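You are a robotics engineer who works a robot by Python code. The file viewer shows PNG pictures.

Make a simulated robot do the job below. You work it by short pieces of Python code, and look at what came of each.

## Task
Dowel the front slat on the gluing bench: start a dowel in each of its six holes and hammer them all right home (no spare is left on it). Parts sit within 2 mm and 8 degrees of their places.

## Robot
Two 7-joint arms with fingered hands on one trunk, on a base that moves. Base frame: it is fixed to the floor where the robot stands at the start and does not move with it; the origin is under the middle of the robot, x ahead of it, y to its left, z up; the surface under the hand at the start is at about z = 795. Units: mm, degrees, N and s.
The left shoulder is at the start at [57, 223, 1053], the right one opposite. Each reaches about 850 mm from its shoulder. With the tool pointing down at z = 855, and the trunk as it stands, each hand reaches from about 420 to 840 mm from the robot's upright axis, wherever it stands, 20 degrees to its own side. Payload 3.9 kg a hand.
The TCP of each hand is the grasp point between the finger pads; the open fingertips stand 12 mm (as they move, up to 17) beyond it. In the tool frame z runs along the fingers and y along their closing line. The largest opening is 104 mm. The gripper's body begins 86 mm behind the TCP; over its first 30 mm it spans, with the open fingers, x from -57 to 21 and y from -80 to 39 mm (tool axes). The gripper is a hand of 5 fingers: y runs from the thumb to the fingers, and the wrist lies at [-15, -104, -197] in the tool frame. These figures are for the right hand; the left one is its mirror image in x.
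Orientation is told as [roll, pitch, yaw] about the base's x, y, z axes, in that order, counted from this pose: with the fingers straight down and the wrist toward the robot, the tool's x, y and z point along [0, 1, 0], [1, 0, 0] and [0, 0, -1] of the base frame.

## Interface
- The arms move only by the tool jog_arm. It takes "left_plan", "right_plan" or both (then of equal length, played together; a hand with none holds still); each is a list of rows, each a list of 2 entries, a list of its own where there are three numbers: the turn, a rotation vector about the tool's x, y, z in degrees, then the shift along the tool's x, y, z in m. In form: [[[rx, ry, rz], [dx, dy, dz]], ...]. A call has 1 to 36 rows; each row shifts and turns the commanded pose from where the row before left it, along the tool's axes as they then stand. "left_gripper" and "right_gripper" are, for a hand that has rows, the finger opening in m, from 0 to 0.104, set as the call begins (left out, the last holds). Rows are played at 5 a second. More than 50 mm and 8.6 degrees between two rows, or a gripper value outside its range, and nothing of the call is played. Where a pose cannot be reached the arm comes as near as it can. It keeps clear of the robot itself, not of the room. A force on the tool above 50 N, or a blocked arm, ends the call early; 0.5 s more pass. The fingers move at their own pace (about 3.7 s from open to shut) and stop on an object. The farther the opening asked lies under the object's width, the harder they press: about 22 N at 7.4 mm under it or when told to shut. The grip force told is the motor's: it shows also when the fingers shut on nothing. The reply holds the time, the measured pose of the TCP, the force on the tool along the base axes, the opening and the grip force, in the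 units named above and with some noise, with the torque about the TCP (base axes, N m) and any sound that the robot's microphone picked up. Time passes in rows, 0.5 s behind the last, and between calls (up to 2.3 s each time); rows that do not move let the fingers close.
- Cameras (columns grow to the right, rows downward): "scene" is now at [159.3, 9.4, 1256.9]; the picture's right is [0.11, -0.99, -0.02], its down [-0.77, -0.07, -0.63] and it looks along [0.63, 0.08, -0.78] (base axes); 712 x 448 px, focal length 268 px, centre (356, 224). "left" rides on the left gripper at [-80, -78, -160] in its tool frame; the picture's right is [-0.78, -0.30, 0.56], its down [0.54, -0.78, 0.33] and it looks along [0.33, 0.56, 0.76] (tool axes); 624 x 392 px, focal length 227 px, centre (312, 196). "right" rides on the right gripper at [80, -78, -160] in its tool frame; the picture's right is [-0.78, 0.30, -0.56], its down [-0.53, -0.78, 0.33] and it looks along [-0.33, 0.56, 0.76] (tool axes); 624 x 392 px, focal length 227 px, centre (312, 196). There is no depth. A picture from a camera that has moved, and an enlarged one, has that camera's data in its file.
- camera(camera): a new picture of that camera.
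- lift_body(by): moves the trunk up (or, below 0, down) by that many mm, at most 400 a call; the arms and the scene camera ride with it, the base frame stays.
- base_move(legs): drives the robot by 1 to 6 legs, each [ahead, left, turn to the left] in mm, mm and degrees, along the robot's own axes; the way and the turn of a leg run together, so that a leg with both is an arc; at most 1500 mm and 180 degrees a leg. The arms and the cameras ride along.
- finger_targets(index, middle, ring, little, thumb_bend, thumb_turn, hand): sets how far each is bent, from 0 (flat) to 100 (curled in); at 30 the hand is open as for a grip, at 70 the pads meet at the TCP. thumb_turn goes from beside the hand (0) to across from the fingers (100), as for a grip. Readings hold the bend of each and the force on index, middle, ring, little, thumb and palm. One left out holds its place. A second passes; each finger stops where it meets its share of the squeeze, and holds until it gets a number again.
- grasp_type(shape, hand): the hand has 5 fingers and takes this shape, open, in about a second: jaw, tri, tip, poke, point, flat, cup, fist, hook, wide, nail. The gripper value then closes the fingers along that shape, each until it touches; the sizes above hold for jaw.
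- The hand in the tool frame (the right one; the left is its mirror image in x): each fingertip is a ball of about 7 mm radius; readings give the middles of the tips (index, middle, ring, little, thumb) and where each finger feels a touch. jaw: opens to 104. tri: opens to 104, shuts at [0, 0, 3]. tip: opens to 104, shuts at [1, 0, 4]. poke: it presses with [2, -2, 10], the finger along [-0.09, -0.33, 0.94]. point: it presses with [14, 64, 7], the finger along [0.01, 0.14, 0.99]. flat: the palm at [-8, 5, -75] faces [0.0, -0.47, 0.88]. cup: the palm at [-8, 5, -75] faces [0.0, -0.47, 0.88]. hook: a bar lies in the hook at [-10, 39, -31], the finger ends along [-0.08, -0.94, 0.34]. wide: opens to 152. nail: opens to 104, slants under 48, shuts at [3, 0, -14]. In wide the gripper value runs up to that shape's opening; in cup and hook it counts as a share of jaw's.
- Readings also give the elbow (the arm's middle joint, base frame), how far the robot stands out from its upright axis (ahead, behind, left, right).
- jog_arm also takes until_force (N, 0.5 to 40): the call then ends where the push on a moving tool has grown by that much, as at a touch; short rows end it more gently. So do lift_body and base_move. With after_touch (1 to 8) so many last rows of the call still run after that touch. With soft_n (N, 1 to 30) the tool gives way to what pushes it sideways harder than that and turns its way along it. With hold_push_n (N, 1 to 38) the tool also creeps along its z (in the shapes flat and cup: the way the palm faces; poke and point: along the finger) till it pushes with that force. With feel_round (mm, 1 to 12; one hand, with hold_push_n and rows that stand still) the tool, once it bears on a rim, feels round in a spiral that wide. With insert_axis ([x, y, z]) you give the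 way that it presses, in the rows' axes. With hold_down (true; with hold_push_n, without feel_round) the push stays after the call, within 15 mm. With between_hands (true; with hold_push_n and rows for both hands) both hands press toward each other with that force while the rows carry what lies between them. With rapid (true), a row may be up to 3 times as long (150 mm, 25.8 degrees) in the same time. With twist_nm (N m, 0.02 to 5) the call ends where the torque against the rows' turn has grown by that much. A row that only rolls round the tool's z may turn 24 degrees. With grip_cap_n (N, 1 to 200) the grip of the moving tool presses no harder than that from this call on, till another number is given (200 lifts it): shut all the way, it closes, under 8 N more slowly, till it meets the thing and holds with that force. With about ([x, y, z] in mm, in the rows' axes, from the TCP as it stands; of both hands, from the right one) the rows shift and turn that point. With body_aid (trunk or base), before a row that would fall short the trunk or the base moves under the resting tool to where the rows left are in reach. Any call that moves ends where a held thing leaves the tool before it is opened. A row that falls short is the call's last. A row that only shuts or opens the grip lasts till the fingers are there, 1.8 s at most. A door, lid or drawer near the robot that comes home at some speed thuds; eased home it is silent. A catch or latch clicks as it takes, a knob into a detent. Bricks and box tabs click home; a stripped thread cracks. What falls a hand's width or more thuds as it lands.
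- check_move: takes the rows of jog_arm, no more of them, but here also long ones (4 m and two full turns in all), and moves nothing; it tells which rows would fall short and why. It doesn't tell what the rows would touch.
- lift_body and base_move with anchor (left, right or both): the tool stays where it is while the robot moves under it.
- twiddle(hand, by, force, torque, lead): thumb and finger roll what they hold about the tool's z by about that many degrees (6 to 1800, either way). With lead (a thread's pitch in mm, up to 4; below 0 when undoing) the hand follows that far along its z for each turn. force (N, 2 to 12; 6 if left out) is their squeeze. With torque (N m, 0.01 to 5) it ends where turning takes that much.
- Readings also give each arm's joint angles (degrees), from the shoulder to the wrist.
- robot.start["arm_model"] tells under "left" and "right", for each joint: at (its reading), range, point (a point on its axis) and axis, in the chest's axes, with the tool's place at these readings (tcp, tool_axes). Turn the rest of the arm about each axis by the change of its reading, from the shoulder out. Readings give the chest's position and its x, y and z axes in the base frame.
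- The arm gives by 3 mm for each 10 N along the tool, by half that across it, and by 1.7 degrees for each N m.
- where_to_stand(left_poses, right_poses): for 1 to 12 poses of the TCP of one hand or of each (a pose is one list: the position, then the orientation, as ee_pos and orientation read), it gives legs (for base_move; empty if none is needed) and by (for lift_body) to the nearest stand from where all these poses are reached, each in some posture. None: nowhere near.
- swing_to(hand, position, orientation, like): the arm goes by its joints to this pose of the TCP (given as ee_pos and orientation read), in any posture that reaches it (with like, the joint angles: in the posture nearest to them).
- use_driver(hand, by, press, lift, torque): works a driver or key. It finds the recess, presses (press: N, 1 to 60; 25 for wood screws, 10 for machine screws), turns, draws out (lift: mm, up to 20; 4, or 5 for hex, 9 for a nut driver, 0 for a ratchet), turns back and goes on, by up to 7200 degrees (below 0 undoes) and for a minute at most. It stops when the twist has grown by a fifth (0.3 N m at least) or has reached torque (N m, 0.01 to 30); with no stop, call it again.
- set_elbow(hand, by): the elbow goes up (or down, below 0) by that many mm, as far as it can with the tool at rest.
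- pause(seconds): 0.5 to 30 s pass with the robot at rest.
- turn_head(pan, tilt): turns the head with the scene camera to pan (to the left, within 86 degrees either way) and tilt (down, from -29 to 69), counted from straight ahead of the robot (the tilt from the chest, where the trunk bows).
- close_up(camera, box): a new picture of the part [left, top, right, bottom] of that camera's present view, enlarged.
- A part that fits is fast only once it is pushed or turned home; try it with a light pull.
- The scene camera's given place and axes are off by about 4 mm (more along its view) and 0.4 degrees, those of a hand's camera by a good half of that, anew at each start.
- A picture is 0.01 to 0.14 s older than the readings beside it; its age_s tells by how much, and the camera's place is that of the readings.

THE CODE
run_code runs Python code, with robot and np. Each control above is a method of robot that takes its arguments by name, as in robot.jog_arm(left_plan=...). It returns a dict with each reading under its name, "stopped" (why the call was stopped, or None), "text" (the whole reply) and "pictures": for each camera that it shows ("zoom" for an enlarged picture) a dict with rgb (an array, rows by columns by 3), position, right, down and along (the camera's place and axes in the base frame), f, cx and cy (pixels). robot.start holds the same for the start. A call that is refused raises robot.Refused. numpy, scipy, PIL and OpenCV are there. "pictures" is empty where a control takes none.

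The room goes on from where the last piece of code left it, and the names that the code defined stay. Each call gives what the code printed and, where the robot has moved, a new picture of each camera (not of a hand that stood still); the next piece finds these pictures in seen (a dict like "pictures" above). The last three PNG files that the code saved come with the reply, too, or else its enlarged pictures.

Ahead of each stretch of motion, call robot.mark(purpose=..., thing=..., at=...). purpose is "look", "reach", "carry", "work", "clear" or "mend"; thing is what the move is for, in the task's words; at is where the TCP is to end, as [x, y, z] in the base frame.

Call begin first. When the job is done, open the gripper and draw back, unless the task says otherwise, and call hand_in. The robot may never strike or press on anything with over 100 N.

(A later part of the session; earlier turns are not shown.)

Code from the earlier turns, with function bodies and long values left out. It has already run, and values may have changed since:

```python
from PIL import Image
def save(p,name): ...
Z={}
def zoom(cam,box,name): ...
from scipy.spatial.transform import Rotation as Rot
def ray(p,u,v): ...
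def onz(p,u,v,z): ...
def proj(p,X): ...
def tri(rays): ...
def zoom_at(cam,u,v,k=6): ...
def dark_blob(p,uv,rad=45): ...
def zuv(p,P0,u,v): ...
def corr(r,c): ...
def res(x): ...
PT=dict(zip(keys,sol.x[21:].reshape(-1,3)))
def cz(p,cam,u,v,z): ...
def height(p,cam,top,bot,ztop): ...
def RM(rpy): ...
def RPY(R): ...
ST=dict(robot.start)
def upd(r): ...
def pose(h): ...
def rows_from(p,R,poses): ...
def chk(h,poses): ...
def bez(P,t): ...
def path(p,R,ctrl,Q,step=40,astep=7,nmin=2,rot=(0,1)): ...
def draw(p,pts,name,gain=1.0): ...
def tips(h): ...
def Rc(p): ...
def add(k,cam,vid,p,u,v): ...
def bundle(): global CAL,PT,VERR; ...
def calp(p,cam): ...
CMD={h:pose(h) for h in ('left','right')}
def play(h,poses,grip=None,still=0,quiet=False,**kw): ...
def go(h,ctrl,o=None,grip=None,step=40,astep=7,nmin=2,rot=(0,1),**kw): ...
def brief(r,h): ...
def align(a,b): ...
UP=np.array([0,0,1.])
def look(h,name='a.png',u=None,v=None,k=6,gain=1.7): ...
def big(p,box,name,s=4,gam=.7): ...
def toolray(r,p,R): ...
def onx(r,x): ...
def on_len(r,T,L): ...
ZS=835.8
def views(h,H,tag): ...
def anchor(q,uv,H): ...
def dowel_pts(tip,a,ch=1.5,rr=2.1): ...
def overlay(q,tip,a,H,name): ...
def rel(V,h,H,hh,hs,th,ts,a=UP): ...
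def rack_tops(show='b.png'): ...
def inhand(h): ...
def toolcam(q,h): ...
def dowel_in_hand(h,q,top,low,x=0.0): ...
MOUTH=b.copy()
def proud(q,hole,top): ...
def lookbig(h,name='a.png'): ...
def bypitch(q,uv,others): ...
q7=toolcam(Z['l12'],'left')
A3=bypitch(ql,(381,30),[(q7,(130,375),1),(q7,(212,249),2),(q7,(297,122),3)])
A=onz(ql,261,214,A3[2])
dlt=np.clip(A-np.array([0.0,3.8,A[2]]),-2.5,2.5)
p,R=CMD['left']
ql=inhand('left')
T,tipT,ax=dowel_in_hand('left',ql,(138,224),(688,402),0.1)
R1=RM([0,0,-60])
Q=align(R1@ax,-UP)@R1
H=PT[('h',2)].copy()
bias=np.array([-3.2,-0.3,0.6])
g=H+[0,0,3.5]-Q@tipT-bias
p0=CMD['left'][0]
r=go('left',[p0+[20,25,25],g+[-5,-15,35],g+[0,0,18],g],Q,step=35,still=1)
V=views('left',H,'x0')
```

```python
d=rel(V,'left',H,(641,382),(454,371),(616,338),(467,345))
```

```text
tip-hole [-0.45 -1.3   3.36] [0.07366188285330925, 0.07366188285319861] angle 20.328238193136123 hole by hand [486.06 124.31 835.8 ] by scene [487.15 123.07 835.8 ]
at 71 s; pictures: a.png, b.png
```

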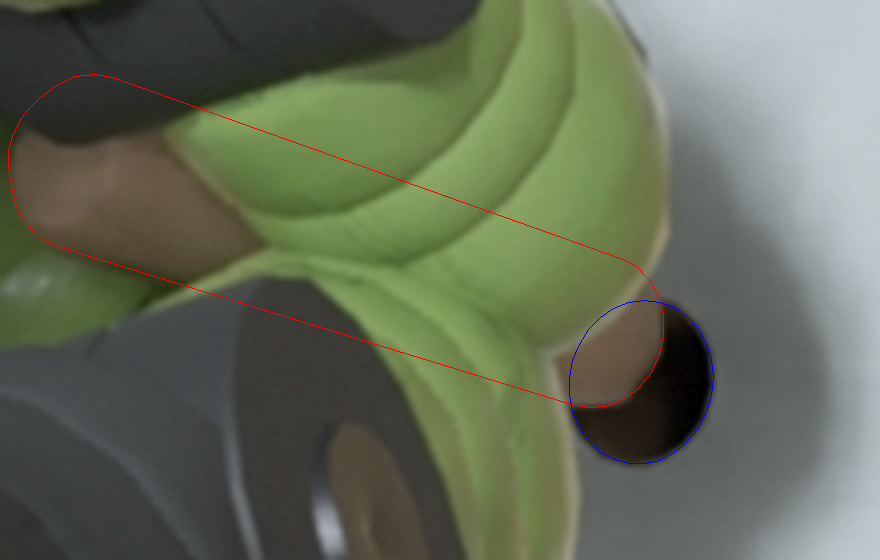

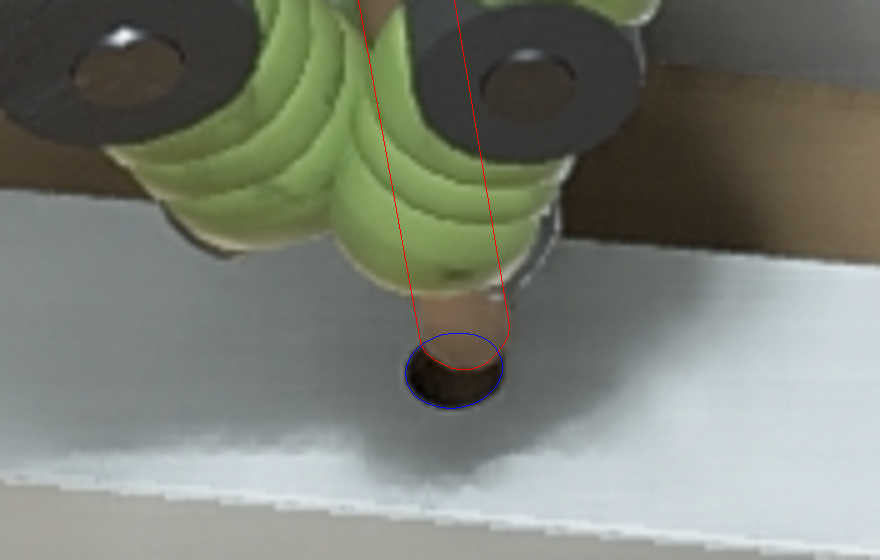

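```python
def insert(h,d,depth=15,trim=(0,0,0)):
    global MOUTH
    p0,R=CMD[h]; b=p0-d+np.array(trim); MOUTH=b.copy()
    robot.mark(purpose='work',thing='dowel',at=[float(x) for x in pose(h)[0]-d-[0,0,depth]])
    zs=[(d[2]+1.5)/2,1.5,0.4,-0.8,-2.3]+list(np.linspace(-4.5,-depth,int((depth-4.5)/2.6)+1))
    return play(h,[(b+[0,0,z],R) for z in zs],still=2,until_force=3)
r=insert('left',d,15,(0.2,-0.3,0))
V=views('left',H,'x1'); ql=inhand('left')
```

```text
t 73.9 stopped None pos [487.1, 128.2, 852.2] ori [-0.1, 1.8, -59.9] F [0.9, -0.5, 0.2] M [0.05, 0.01, 0.01] w 0.0 gf 1.5 ff [1.7, 1.7, 0.0, 0.1, 0.7, 0.0]
    left_mean force : [0.34, 0.08, 0.3]
    left_touch : [[-3.6, 4.1, 2.0], [3.1, 3.9, 1.2], None, None, [0.0, 1.2, 2.2]]
   err [-2.01  1.7   2.04]
left hole expected [653.62 350.07]
scene hole expected [460.34 375.59]
at 74 s; pictures: scene, left, b.png, a.png
```

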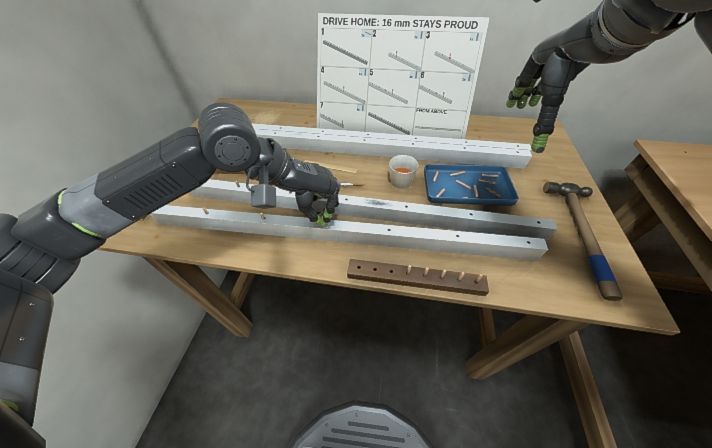

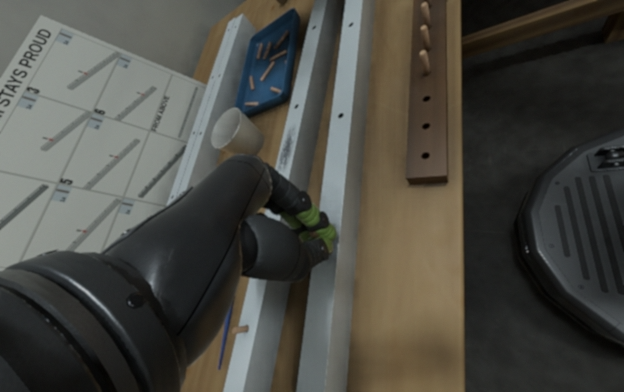

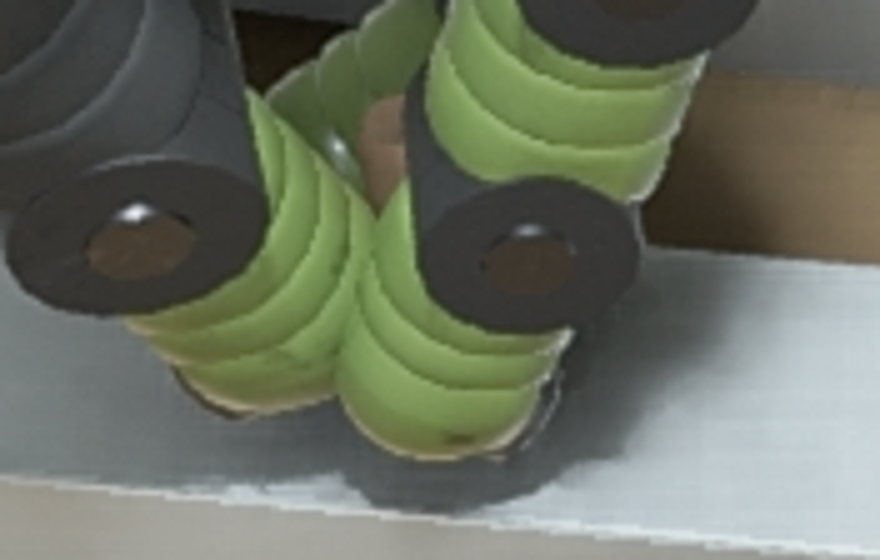

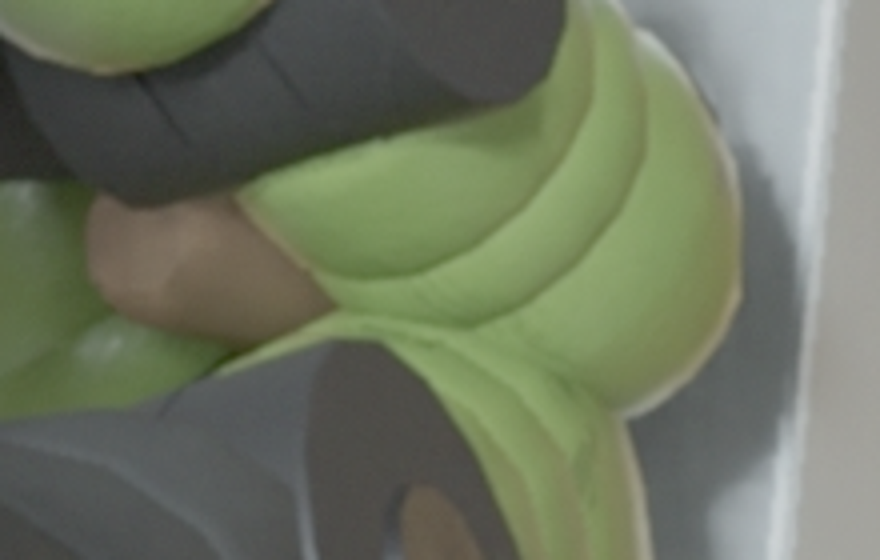

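```python
p0,R=CMD['left']
r=play('left',[(p0+[0,0,-z],R) for z in (1.5,3)],still=2,until_force=3)
p0,R=CMD['left']
robot.mark(purpose='clear',thing='dowel',at=[487,128,885])
ps=[(p0,R)]*4+path(p0,R,[p0+[0,0,38]],R,step=18)
r=play('left',ps,grip=20)
V=views('left',H,'x2')
```

```text
t 74.9 stopped None pos [485.6, 127.1, 847.2] ori [-0.1, 1.8, -59.9] F [0.9, -1.0, -1.3] M [0.0, 0.0, 0.03] w 0.0 gf 1.8 ff [1.6, 1.6, 0.0, 0.0, 0.6, 0.1]
    left_mean force : [0.16, 0.06, 0.17]
    left_touch : [[-3.2, 3.6, 1.9], [3.3, 3.9, 1.3], None, None, [0.6, 1.0, 2.8]]
   err [-3.51  0.6   0.04]
t 77.6 stopped None pos [485.9, 127.3, 885.9] ori [-0.1, 1.8, -59.9] F [-1.2, 0.9, 0.4] M [0.06, 0.01, 0.0] w 19.9 gf 0.1 ff [0.0, 0.0, 0.0, 0.0, 0.0, 0.0]
   err [-3.21  0.8   0.74]
left hole expected [603.73 336.32]
scene hole expected [456.63 379.75]
at 78 s; pictures: scene, left, a.png, b.png
```

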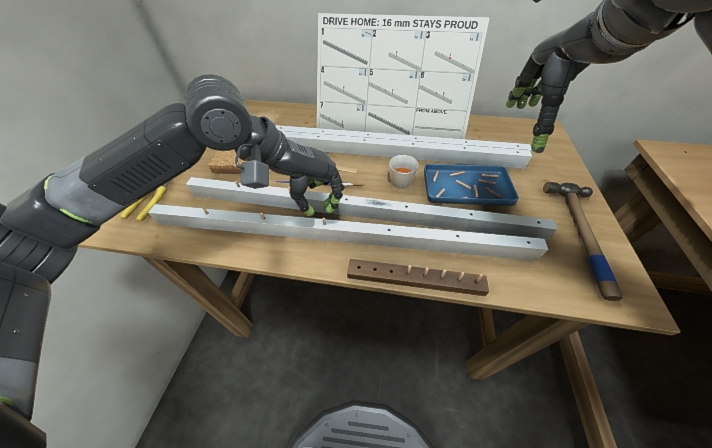

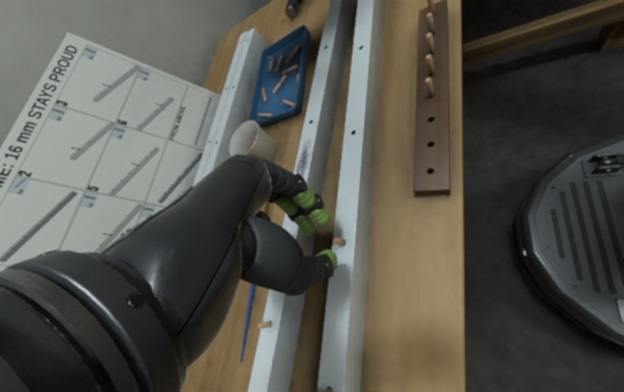

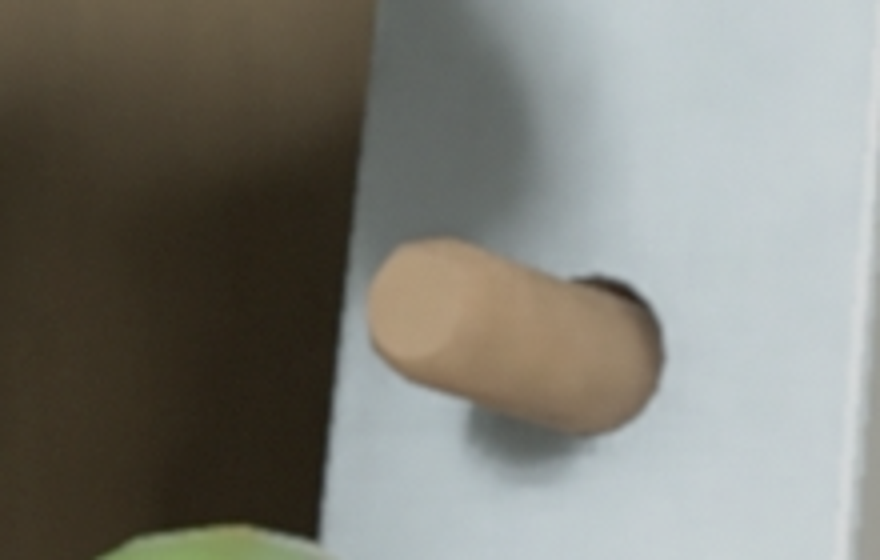

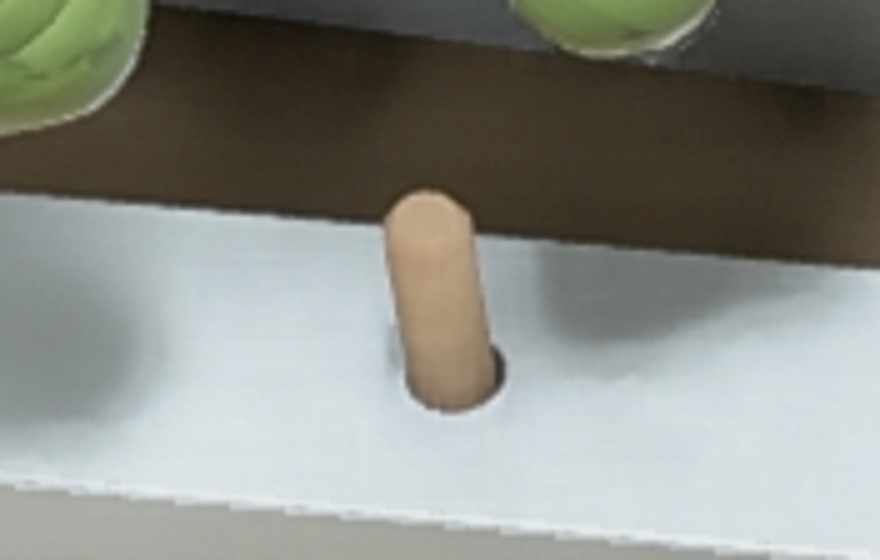

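```python
def play2(pl,pr,gl=None,gr=None,still=0,**kw):
    n=max(len(pl),len(pr))+still; a={}
    for h,ps,g in (('left',pl,gl),('right',pr,gr)):
        rows=rows_from(*CMD[h],ps); a[h+'_plan']=rows+[[[0,0,0],[0,0,0]]]*(n-len(rows))
        if g is not None: a[h+'_gripper']=g/1000
    r=upd(robot.jog_arm(**a,**kw))
    for h,ps in (('left',pl),('right',pr)):
        CMD[h]=(np.array(ps[-1][0],float),ps[-1][1]); brief(r,h); print('   err',pose(h)[0]-CMD[h][0])
        if r.get('stopped'): CMD[h]=pose(h)
    return r
OR=[0,0,30]
D=np.array([399.0,-163.9,840.8]); Q=RM(OR); g=D-Q@np.array([0,3.8,-9.0])
robot.mark(purpose='reach',thing='dowel',at=[float(x) for x in g])
CMD['right']=(np.array([545.8,-186.6,1038.3]),pose('right')[1])
print(chk('right',[(g+[0,0,50],Q),(g,Q)])[:60], chk('left',[([500,400,1000],[0,0,-30])])[:60])
r=upd(robot.grasp_type(shape='tri',hand='right'))
pr=path(*CMD['right'],[g+[0,0,130],g+[0,0,50],g],Q,nmin=16)
p0=CMD['left'][0]; pl=path(*CMD['left'],[p0+[0,40,70],[500,400,1000]],RM([0,0,-30]),nmin=14)
r=play2(pl,pr,gr=20,still=1)
qr=lookbig('right'); Z['r12']=zoom_at('right',224,125,k=4); draw(Z['r12'],[],'b.png',1.1); print(r['right_fingertips'])
```

```text
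every row is in reach
right fingertips at the last pose, as  every row is in reach
left fingertips at the last pose, as n
t 82.9 stopped None pos [495.1, 399.1, 1001.2] ori [0.0, -0.1, -29.9] F [0.3, -0.4, -0.3] M [0.03, 0.02, 0.02] w 19.9 gf 0.1 ff [0.0, 0.0, 0.0, 0.0, 0.0, 0.0]
   err [-4.9 -0.9  1.2]
t 82.9 stopped None pos [394.6, -164.7, 831.7] ori [-0.2, 0.0, 30.1] F [0.1, 0.4, 1.1] M [-0.02, 0.02, 0.03] w 19.2 gf 0.1 ff [0.1, 0.0, 0.0, 0.0, 0.0, 0.0]
   err [-1.11  1.1  -0.1 ]
[[9.6, 17.4, 3.6], [-8.8, 16.8, 3.1], [-25.4, -7.3, -54.9], [-36.9, -8.2, -61.7], [0.2, -17.0, 2.5]]
at 83 s; pictures: scene, right, left, a.png, b.png
```

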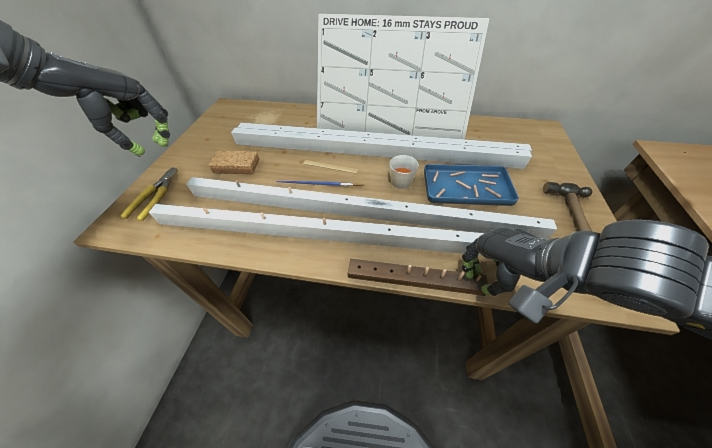

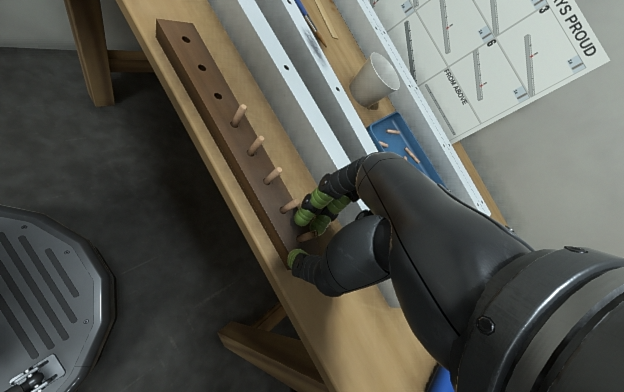

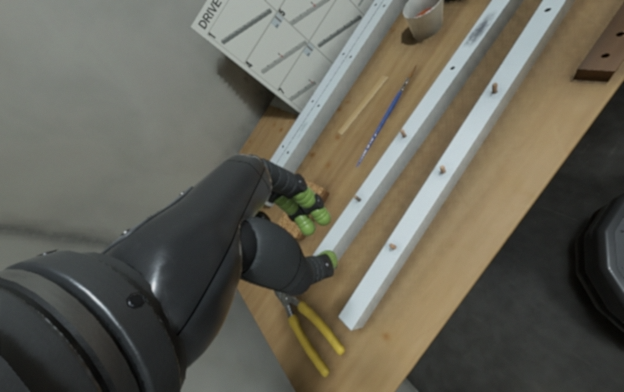

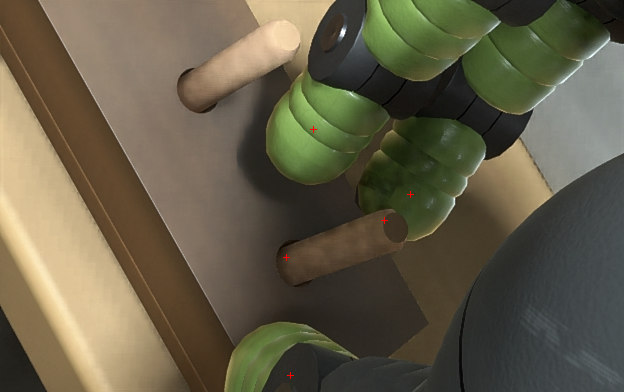

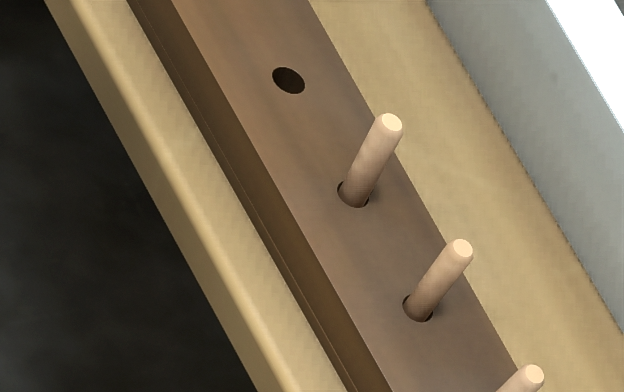

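```python
q7=toolcam(Z['r12'],'right')
A=bypitch(qr,(396,226),[(qr,(287,36),1),(q7,(534,374),2),(q7,(462,248),3),(q7,(392,122),4)])
AR=np.array([-0.7,3.6,-9.0])
p,R=CMD['right']; dlt=np.clip(A-AR,-2.5,2.5); print(dlt)
r=play('right',[(p+R@dlt,R)],grip=0,still=6,grip_cap_n=2); GR=CMD['right'][0].copy()
print(r['right_fingertips'])
qr=inhand('right')
```

```text
dowel top in tool [-1.56  4.28 -9.09] [-0.14  0.01 -0.03  0.05]
[-0.86  0.68 -0.09]
t 84.6 stopped None pos [395.9, -166.4, 833.3] ori [-0.2, 0.0, 30.1] F [0.5, -0.6, 0.1] M [0.05, -0.01, 0.03] w 0.0 gf 2.0 ff [1.4, 1.9, 0.1, 0.0, 1.1, 0.0]
    right_mean force : [0.04, -0.12, 0.23]
    right_touch : [[2.8, 4.7, 0.5], [-3.1, 4.3, 2.7], None, None, [0.5, 2.8, 3.3]]
   err [-0.83 -0.2   1.41]
[[9.2, 2.2, 4.4], [-7.8, 3.9, 2.8], [-25.0, -7.3, -57.9], [-36.7, -7.5, -64.2], [0.7, -5.0, 2.4]]
at 85 s; pictures: scene, right, a.png
```

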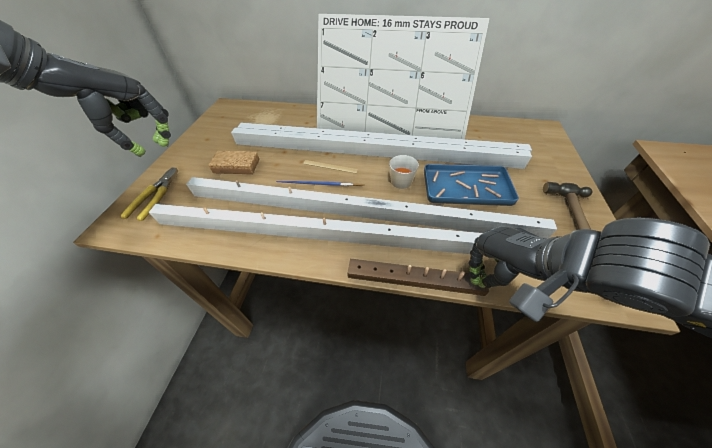

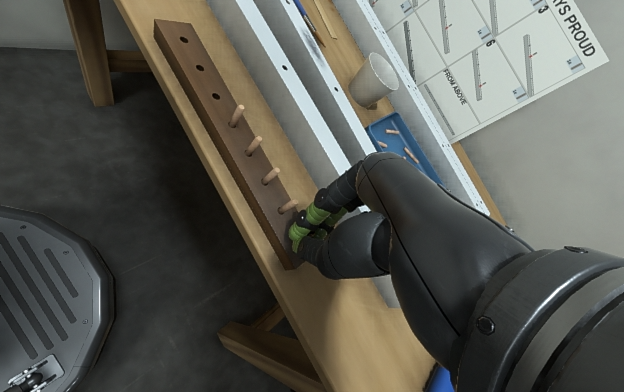

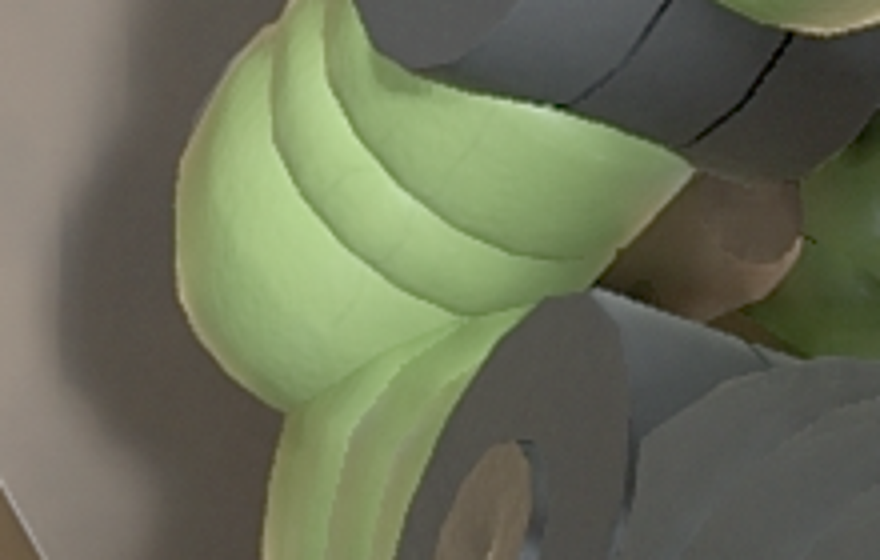

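```python
def carry(h,i,yaw,bias,tipT,above=5):
    global H
    Q=RM([0,0,yaw]); H=PT[('h',i)].copy(); H[2]=ZS; g=H+[0,0,above]-Q@tipT
    robot.mark(purpose='carry',thing='dowel',at=[float(x) for x in g]); g=g-bias
    p0,R=CMD[h]
    up=[(p0+[0,0,z],R) for z in (4,12,24)]; p1=up[-1][0]
    ps=up+path(p1,R,[p1+[0,0,45],g+[0,0,45],g+[0,0,20],g],Q,step=32,rot=(0.03,0.95))[1:]
    t=chk(h,[(q-p0+pose(h)[0],M) for q,M in ps]); assert t.startswith('every'),t
    return play(h,ps,still=1)
biasRr=np.array([-1.5,0.4,0.8])
r=carry('right',3,75,biasRr,np.array([-0.6,4,31.]))
qr=inhand('right'); Image.open('a.png').save('c.png')
V=views('right',H,'y0')
```

```text
Traceback (most recent call last):
  File "code65", line 12, in <module>
    r=carry('right',3,75,biasRr,np.array([-0.6,4,31.]))
  File "code65", line 9, in carry
    t=chk(h,[(q-p0+pose(h)[0],M) for q,M in ps]); assert t.startswith('every'),t
                                                         ~~~~~~~~~~~~^^^^^^^^^
AssertionError: right hand would fall short: row 9, 10, 11 (row 9: joint 7 at its end (1 is at the shoulder); short by 6.0 mm and 1.0 degrees; another posture of the arm reaches the last pose; with body_aid the robot looks for a place from which the rows are in reach)
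right fingertips at the last pose, as now bent (base frame): [[476.0, -5.0, 869.0], [492.0, -9.0, 870.0], [506.0, -23.0, 931.0], [516.0, -27.0, 937.0], [482.0, -14.0, 870.0]]
at 85 s; pictures: scene
```

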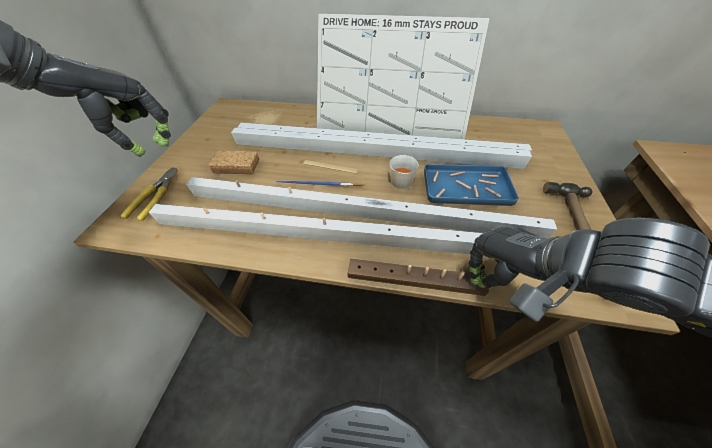

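```python
print(ST['right_joint angles'])
for i,yaws in ((3,(68,62)),(4,(60,50)),(5,(45,35,25))):
    for yaw in yaws:
        g=PT[('h',i)]+[0,0,35]
        print(i,yaw,chk('right',[(pose('right')[0]+[0,0,40],OR),(g+[0,0,30],[0,0,yaw]),(g-[0,0,20],[0,0,yaw])]).split('\n')[0])
```

```text
[68.2, 63.3, -60.6, 139.6, -123.2, 73.3, -136.7]
3 68 right hand would fall short: row 2, 3 (row 2: joint 7 at its end (1 is at the shoulder); short by 12.0 mm and 3.0 degrees; another posture of the arm reaches the last pose; with body_aid the robot looks for a place from which the rows are in reach)
3 62 every row is in reach
4 60 right hand would fall short: row 2, 3 (row 2: joint 7 at its end (1 is at the shoulder); short by 20.0 mm and 6.0 degrees; another posture of the arm reaches the last pose; with body_aid the robot looks for a place from which the rows are in reach)
4 50 every row is in reach
5 45 right hand would fall short: row 2, 3 (row 2: joint 7 at its end (1 is at the shoulder); short by 32.0 mm and 4.0 degrees; another posture of the arm reaches the last pose; with body_aid the robot looks for a place from which the rows are in reach)
5 35 every row is in reach
5 25 every row is in reach
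at 85 s; pictures: scene
```

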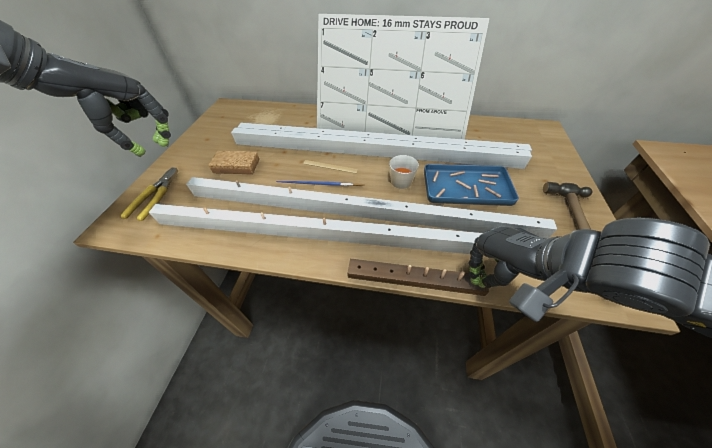

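```python
r=carry('right',3,59,biasRr,np.array([-0.6,4,31.]),above=4)
qr=inhand('right'); Image.open('a.png').save('c.png')
V=views('right',H,'y0'); print(r['right_joint angles'])
```

```text
t 87.3 stopped None pos [482.3, -9.2, 870.9] ori [0.0, 0.1, 59.1] F [0.2, 0.5, -0.1] M [0.0, -0.03, -0.04] w 0.0 gf 1.2 ff [0.0, 0.1, 0.0, 0.1, 0.0, 0.1]
   err [-1.12  0.21  0.9 ]
right hole expected [252.35 351.1 ]
scene hole expected [428.73 374.98]
[81.0, 30.7, -64.2, 108.8, -108.9, 73.9, -166.8]
at 87 s; pictures: scene, right, c.png, a.png, b.png
```

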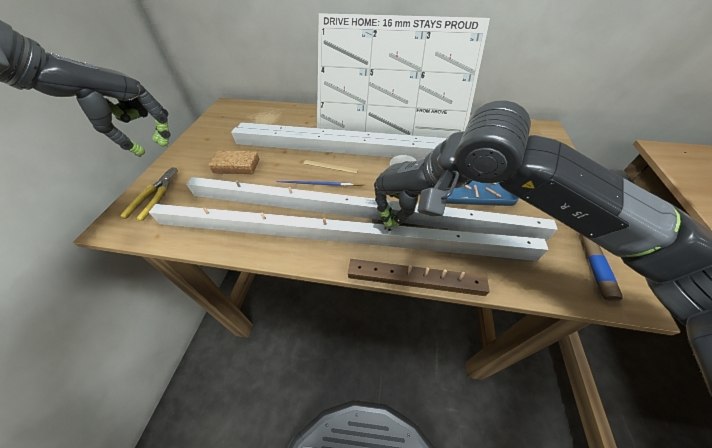

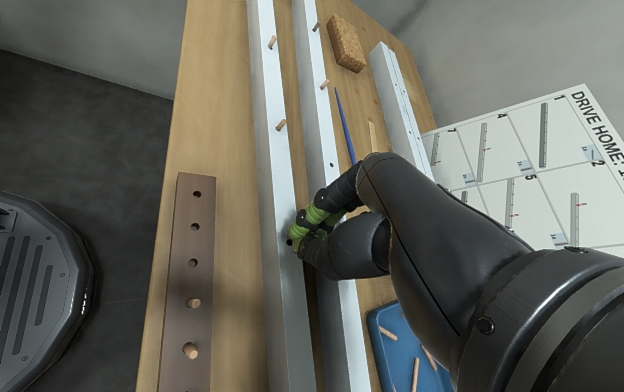

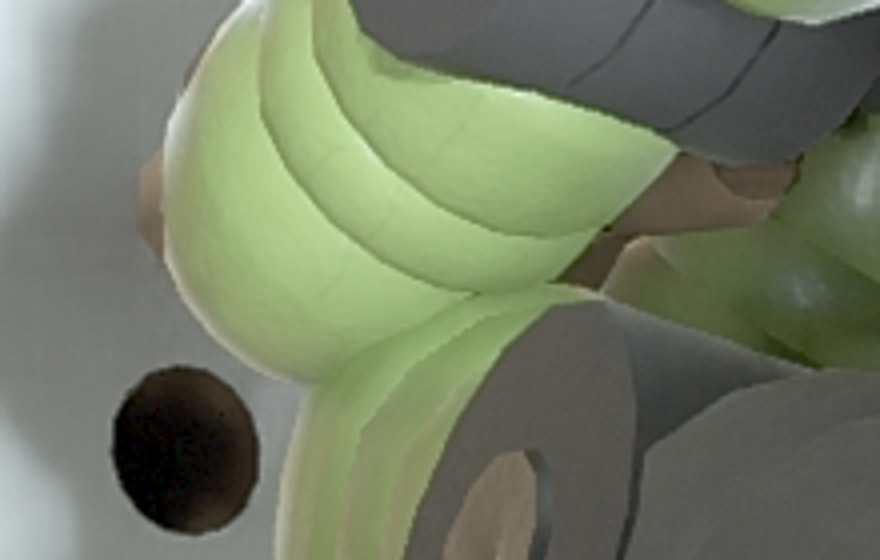

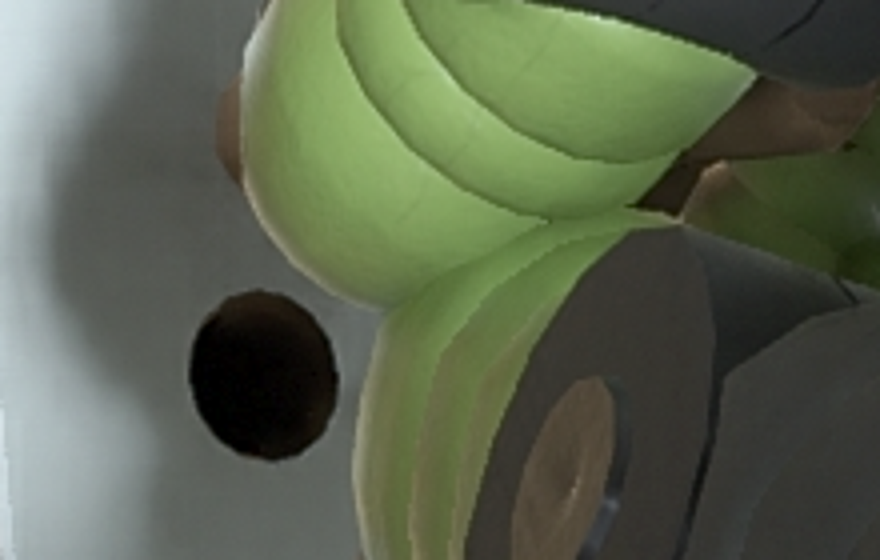

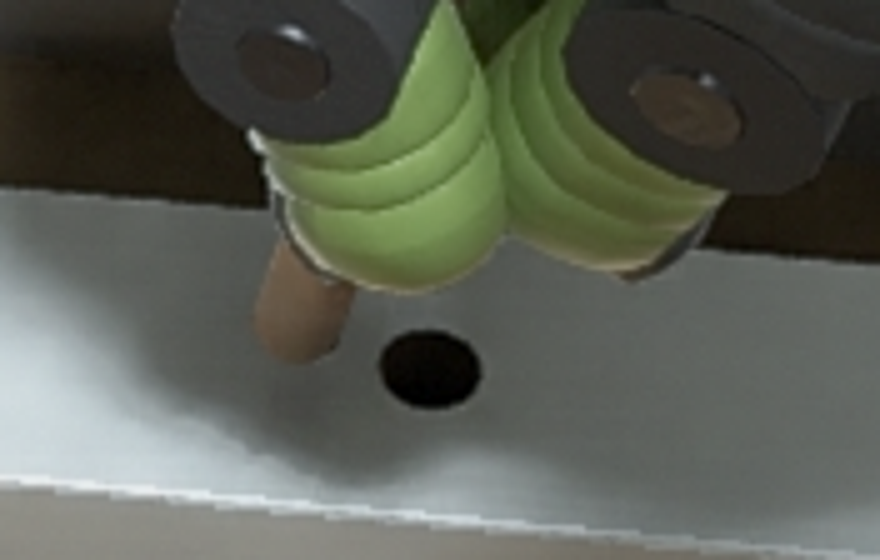

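```python
T,tipT,ax=dowel_in_hand('right',qr,(754,140),(183,212),-0.7)
p,R=pose('right')
d=rel(V,'right',H,(265,376),(430,369),(262,137),(298,340),a=-R@ax)
print('by kinematics',CMD['right'][0]+biasRr+R@tipT-H)
Lp=robot.camera(camera='left')['pictures']['left']; print(proj(Lp,H),proj(Lp,H+[0,0,15]))
```

```text
top [-0.7   8.58 -3.54] tip [ 2.76 13.46 36.01] ax [0.09 0.12 0.99] 8.606996174350094
tip-hole [-0.99  8.87  3.42] [0.12951819852633514, 0.12951819852636903] angle 13.721959945458325 hole by hand [484.92  -6.91 835.8 ] by scene [484.99  -5.97 835.8 ]
by kinematics [ 1.94  9.8  -1.04]
[548.84   7.75] [551.58  -3.5 ]
at 87 s; pictures: c.png, a.png, b.png
```

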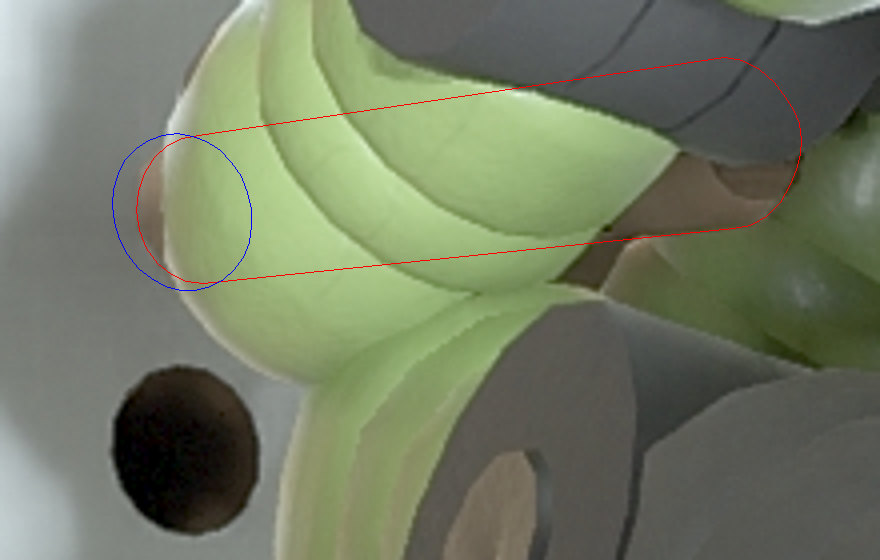

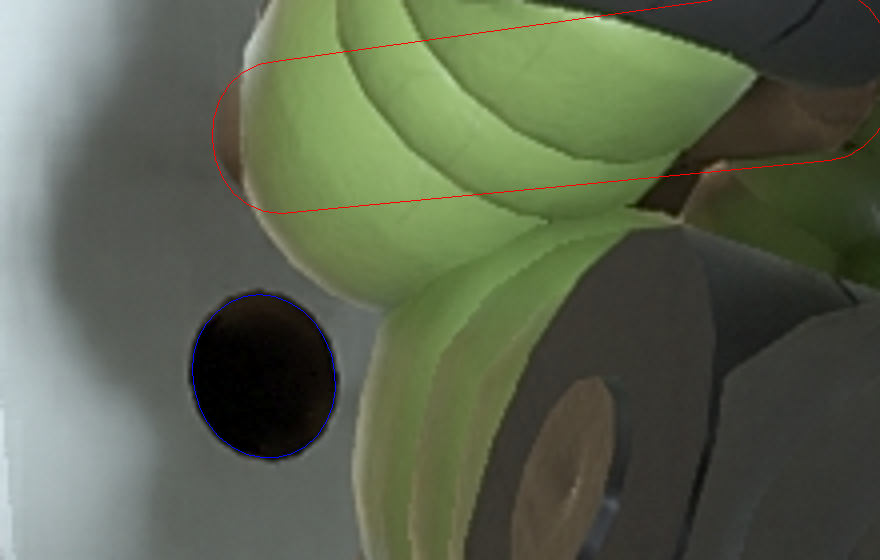

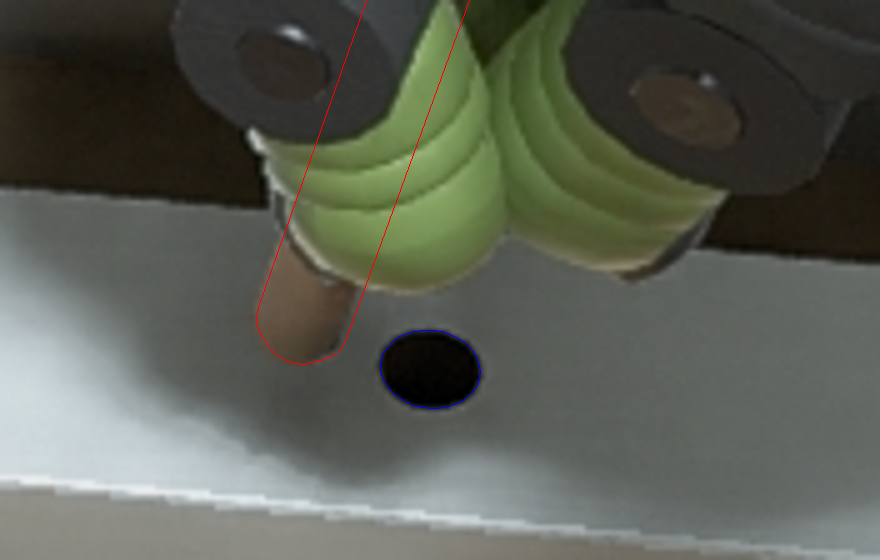

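```python
qt=toolcam(qr,'right'); print('top at rack',onz(qt,760,212,-9.0),onz(qt,760,212,-8.0))
for x in (-0.7,-1.5,-2.2,-3):
    T=onx(ray(qt,754,140),x); E=on_len(ray(qt,183,212),T,40); print(x,T,E,CMD['right'][0]+biasRr+R@E-H)
# hole depth from its size and the slat's width in the hand picture
z=Z['y0right']; big(z,(132,60,492,330),'a.png',s=3,gam=.8)
z=Z['y0scene']; big(z,(296,200,396,270),'b.png',s=9,gam=.8)
```

```text
top at rack [ 1.01  3.34 -9.  ] [ 0.49  3.88 -8.  ]
-0.7 [-0.7   8.58 -3.54] [ 2.76 13.46 36.01] [ 1.94  9.8  -1.04]
-1.5 [-1.5   9.44 -1.98] [ 2.15 14.19 37.57] [ 2.83 10.1  -2.59]
-2.2 [-2.2  10.19 -0.62] [ 1.62 14.82 38.93] [ 3.61 10.37 -3.95]
-3 [-3.   11.05  0.93] [ 1.01 15.54 40.48] [ 4.5  10.68 -5.5 ]
at 87 s; pictures: a.png, b.png
```

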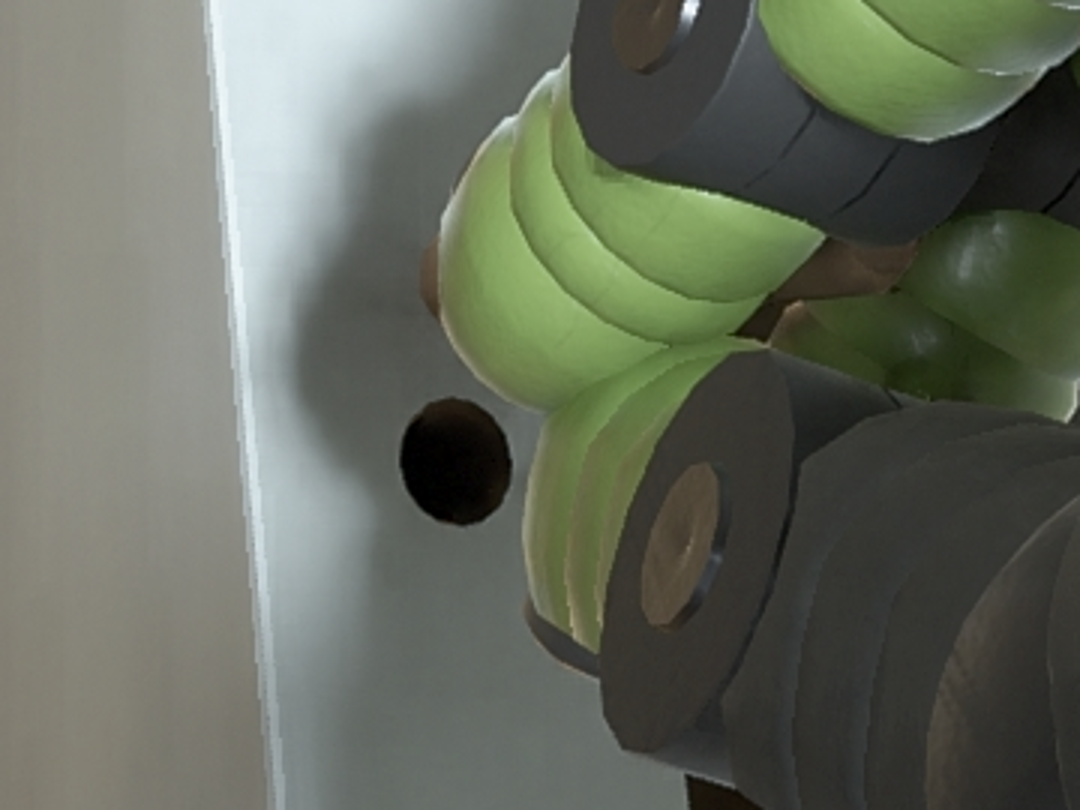

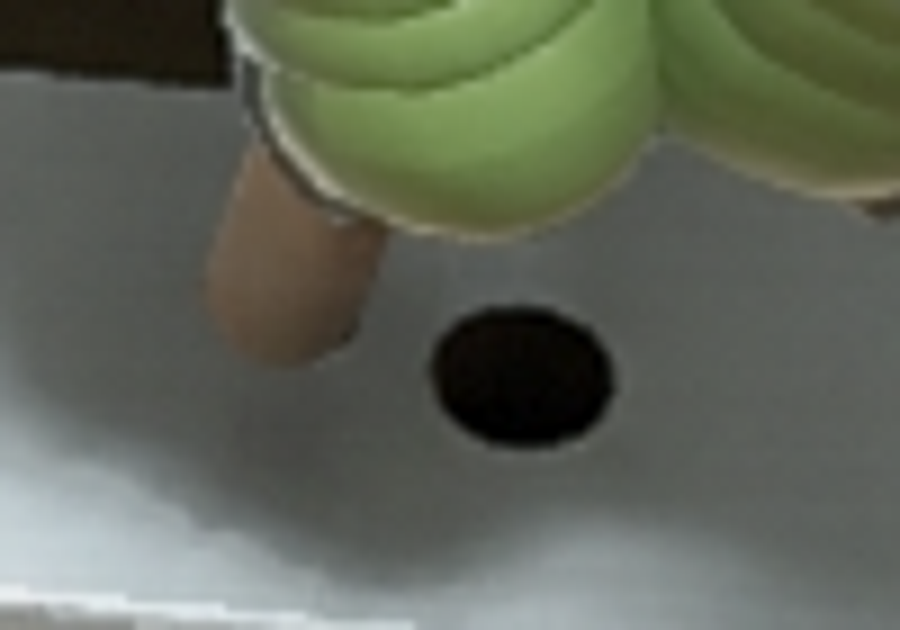

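```python
T,tipT,ax=dowel_in_hand('right',qr,(754,140),(185,212),1.2)
def upright(h,tipT,ax,d,above=2.5,dyaw=0):
    p0,R=CMD[h]; Q=Rot.from_euler('z',dyaw,degrees=True).as_matrix()@align(R@ax,-UP)@R; t0=p0+R@tipT; t1=t0-d+[0,0,above]
    ps=[(q-M@tipT,M) for q,M in path(t0,R,[(t0+t1)/2+[0,0,2],t1],Q,astep=4,nmin=3)]
    t=chk(h,[(q-p0+pose(h)[0],M) for q,M in ps]+[(ps[-1][0]-p0+pose(h)[0]-[0,0,17],Q)]); assert t.startswith('every'),t
    print(RPY(Q)); return play(h,ps,still=1)
r=upright('right',tipT,ax,np.array([-0.5,9.0,2.8]),dyaw=-2)
qr=inhand('right'); Image.open('a.png').save('c.png')
V=views('right',H,'y1'); print(r['right_joint angles'])
```

```text
top [ 1.2   6.54 -7.23] tip [ 4.13 11.79 32.32] ax [0.07 0.13 0.99] 8.644417447011998
[-4.24  7.54 56.72]
t 89.0 stopped None pos [482.3, -12.8, 872.2] ori [-4.3, 7.4, 56.8] F [-0.4, -0.4, 0.7] M [-0.02, 0.04, -0.01] w 0.0 gf 1.6 ff [0.1, 0.0, 0.0, 0.0, 0.0, 0.1]
   err [-1.53  0.52  1.02]
right hole expected [251.84 303.61]
scene hole expected [427.57 374.86]
[85.7, 26.8, -67.6, 106.8, -110.6, 81.6, -163.3]
at 89 s; pictures: scene, right, c.png, a.png, b.png
```

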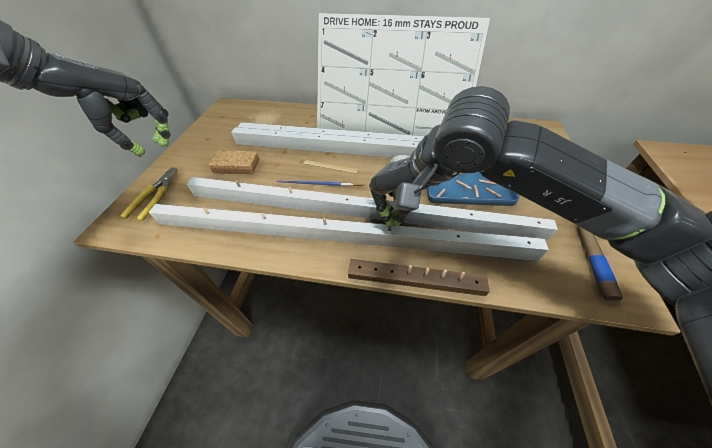

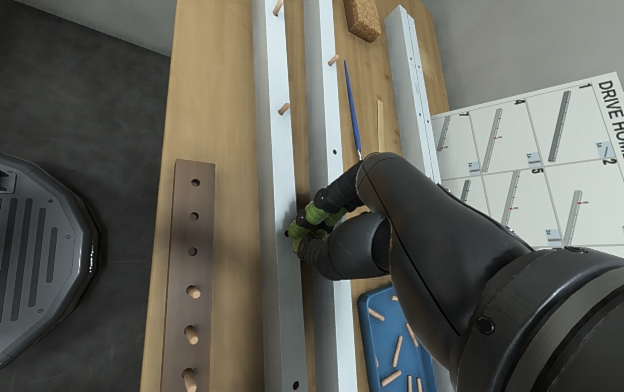

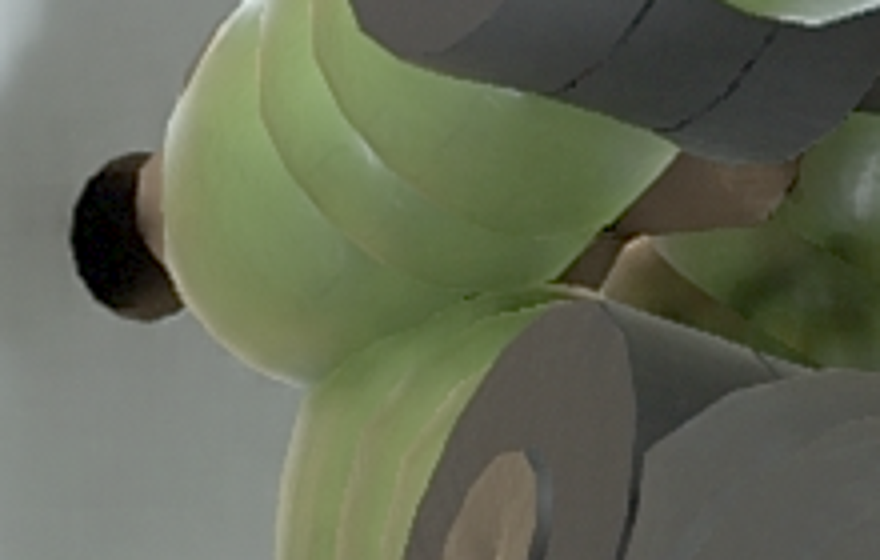

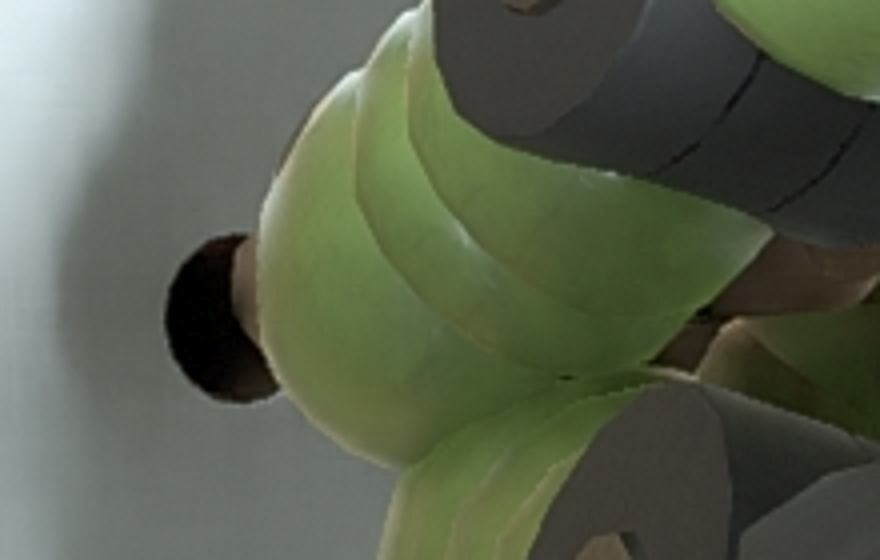

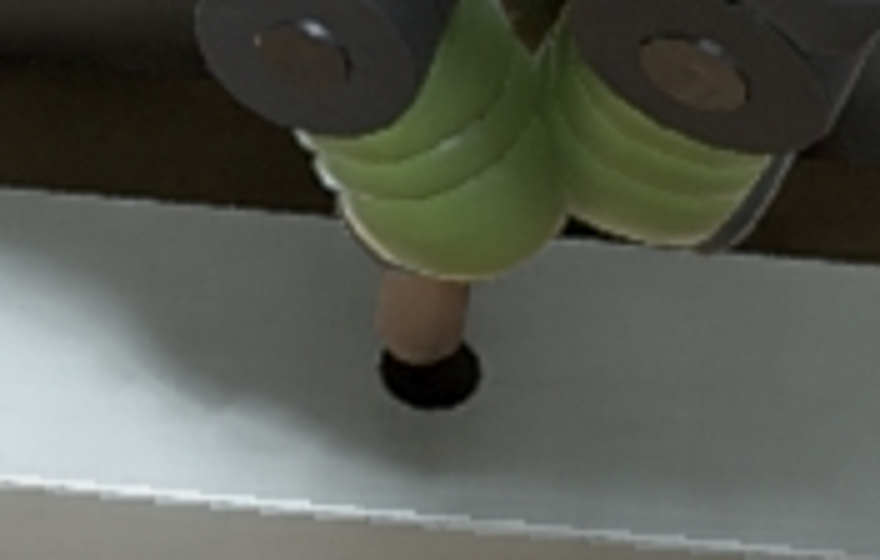

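```python
d=rel(V,'right',H,(239,318),(430,371),(279,290),(421,340))
def atz(V,h,hh,hs,th,ts):
    for z in (2,2.5,3,3.5,4): print(z,onz(anchor(V[h],hh,H),*th,ZS+z)-H,onz(anchor(V['scene'],hs,H),*ts,ZS+z)-H)
atz(V,'right',(239,318),(430,371),(279,290),(421,340))
z=zoom_at('left',548,10); q=calp(z,'left'); c=proj(q,H).astype(int); print(c); box=(c[0]-60,0,c[0]+60,80); big(z,box,'c.png',s=7,gam=.7)
q['f']*=7; q['cx']=(q['cx']-box[0])*7; q['cy']=(q['cy']-box[1])*7; q['rgb']=np.array(Image.open('c.png')); V['left']=q
```

```text
tip-hole [0.31 0.88 2.83] [0.061058819534828675, 0.061058819534845786] angle 9.434918945453914 hole by hand [483.85  -6.43 835.8 ] by scene [484.78  -6.02 835.8 ]
2 [0.81 0.95 2.  ] [0.94 0.78 2.  ]
2.5 [0.53 0.94 2.5 ] [0.55 0.8  2.5 ]
3 [0.25 0.93 3.  ] [0.15 0.83 3.  ]
3.5 [-0.04  0.92  3.5 ] [-0.24  0.86  3.5 ]
4 [-0.32  0.91  4.  ] [-0.64  0.88  4.  ]
[308  60]
at 89 s; pictures: a.png, b.png, c.png
```

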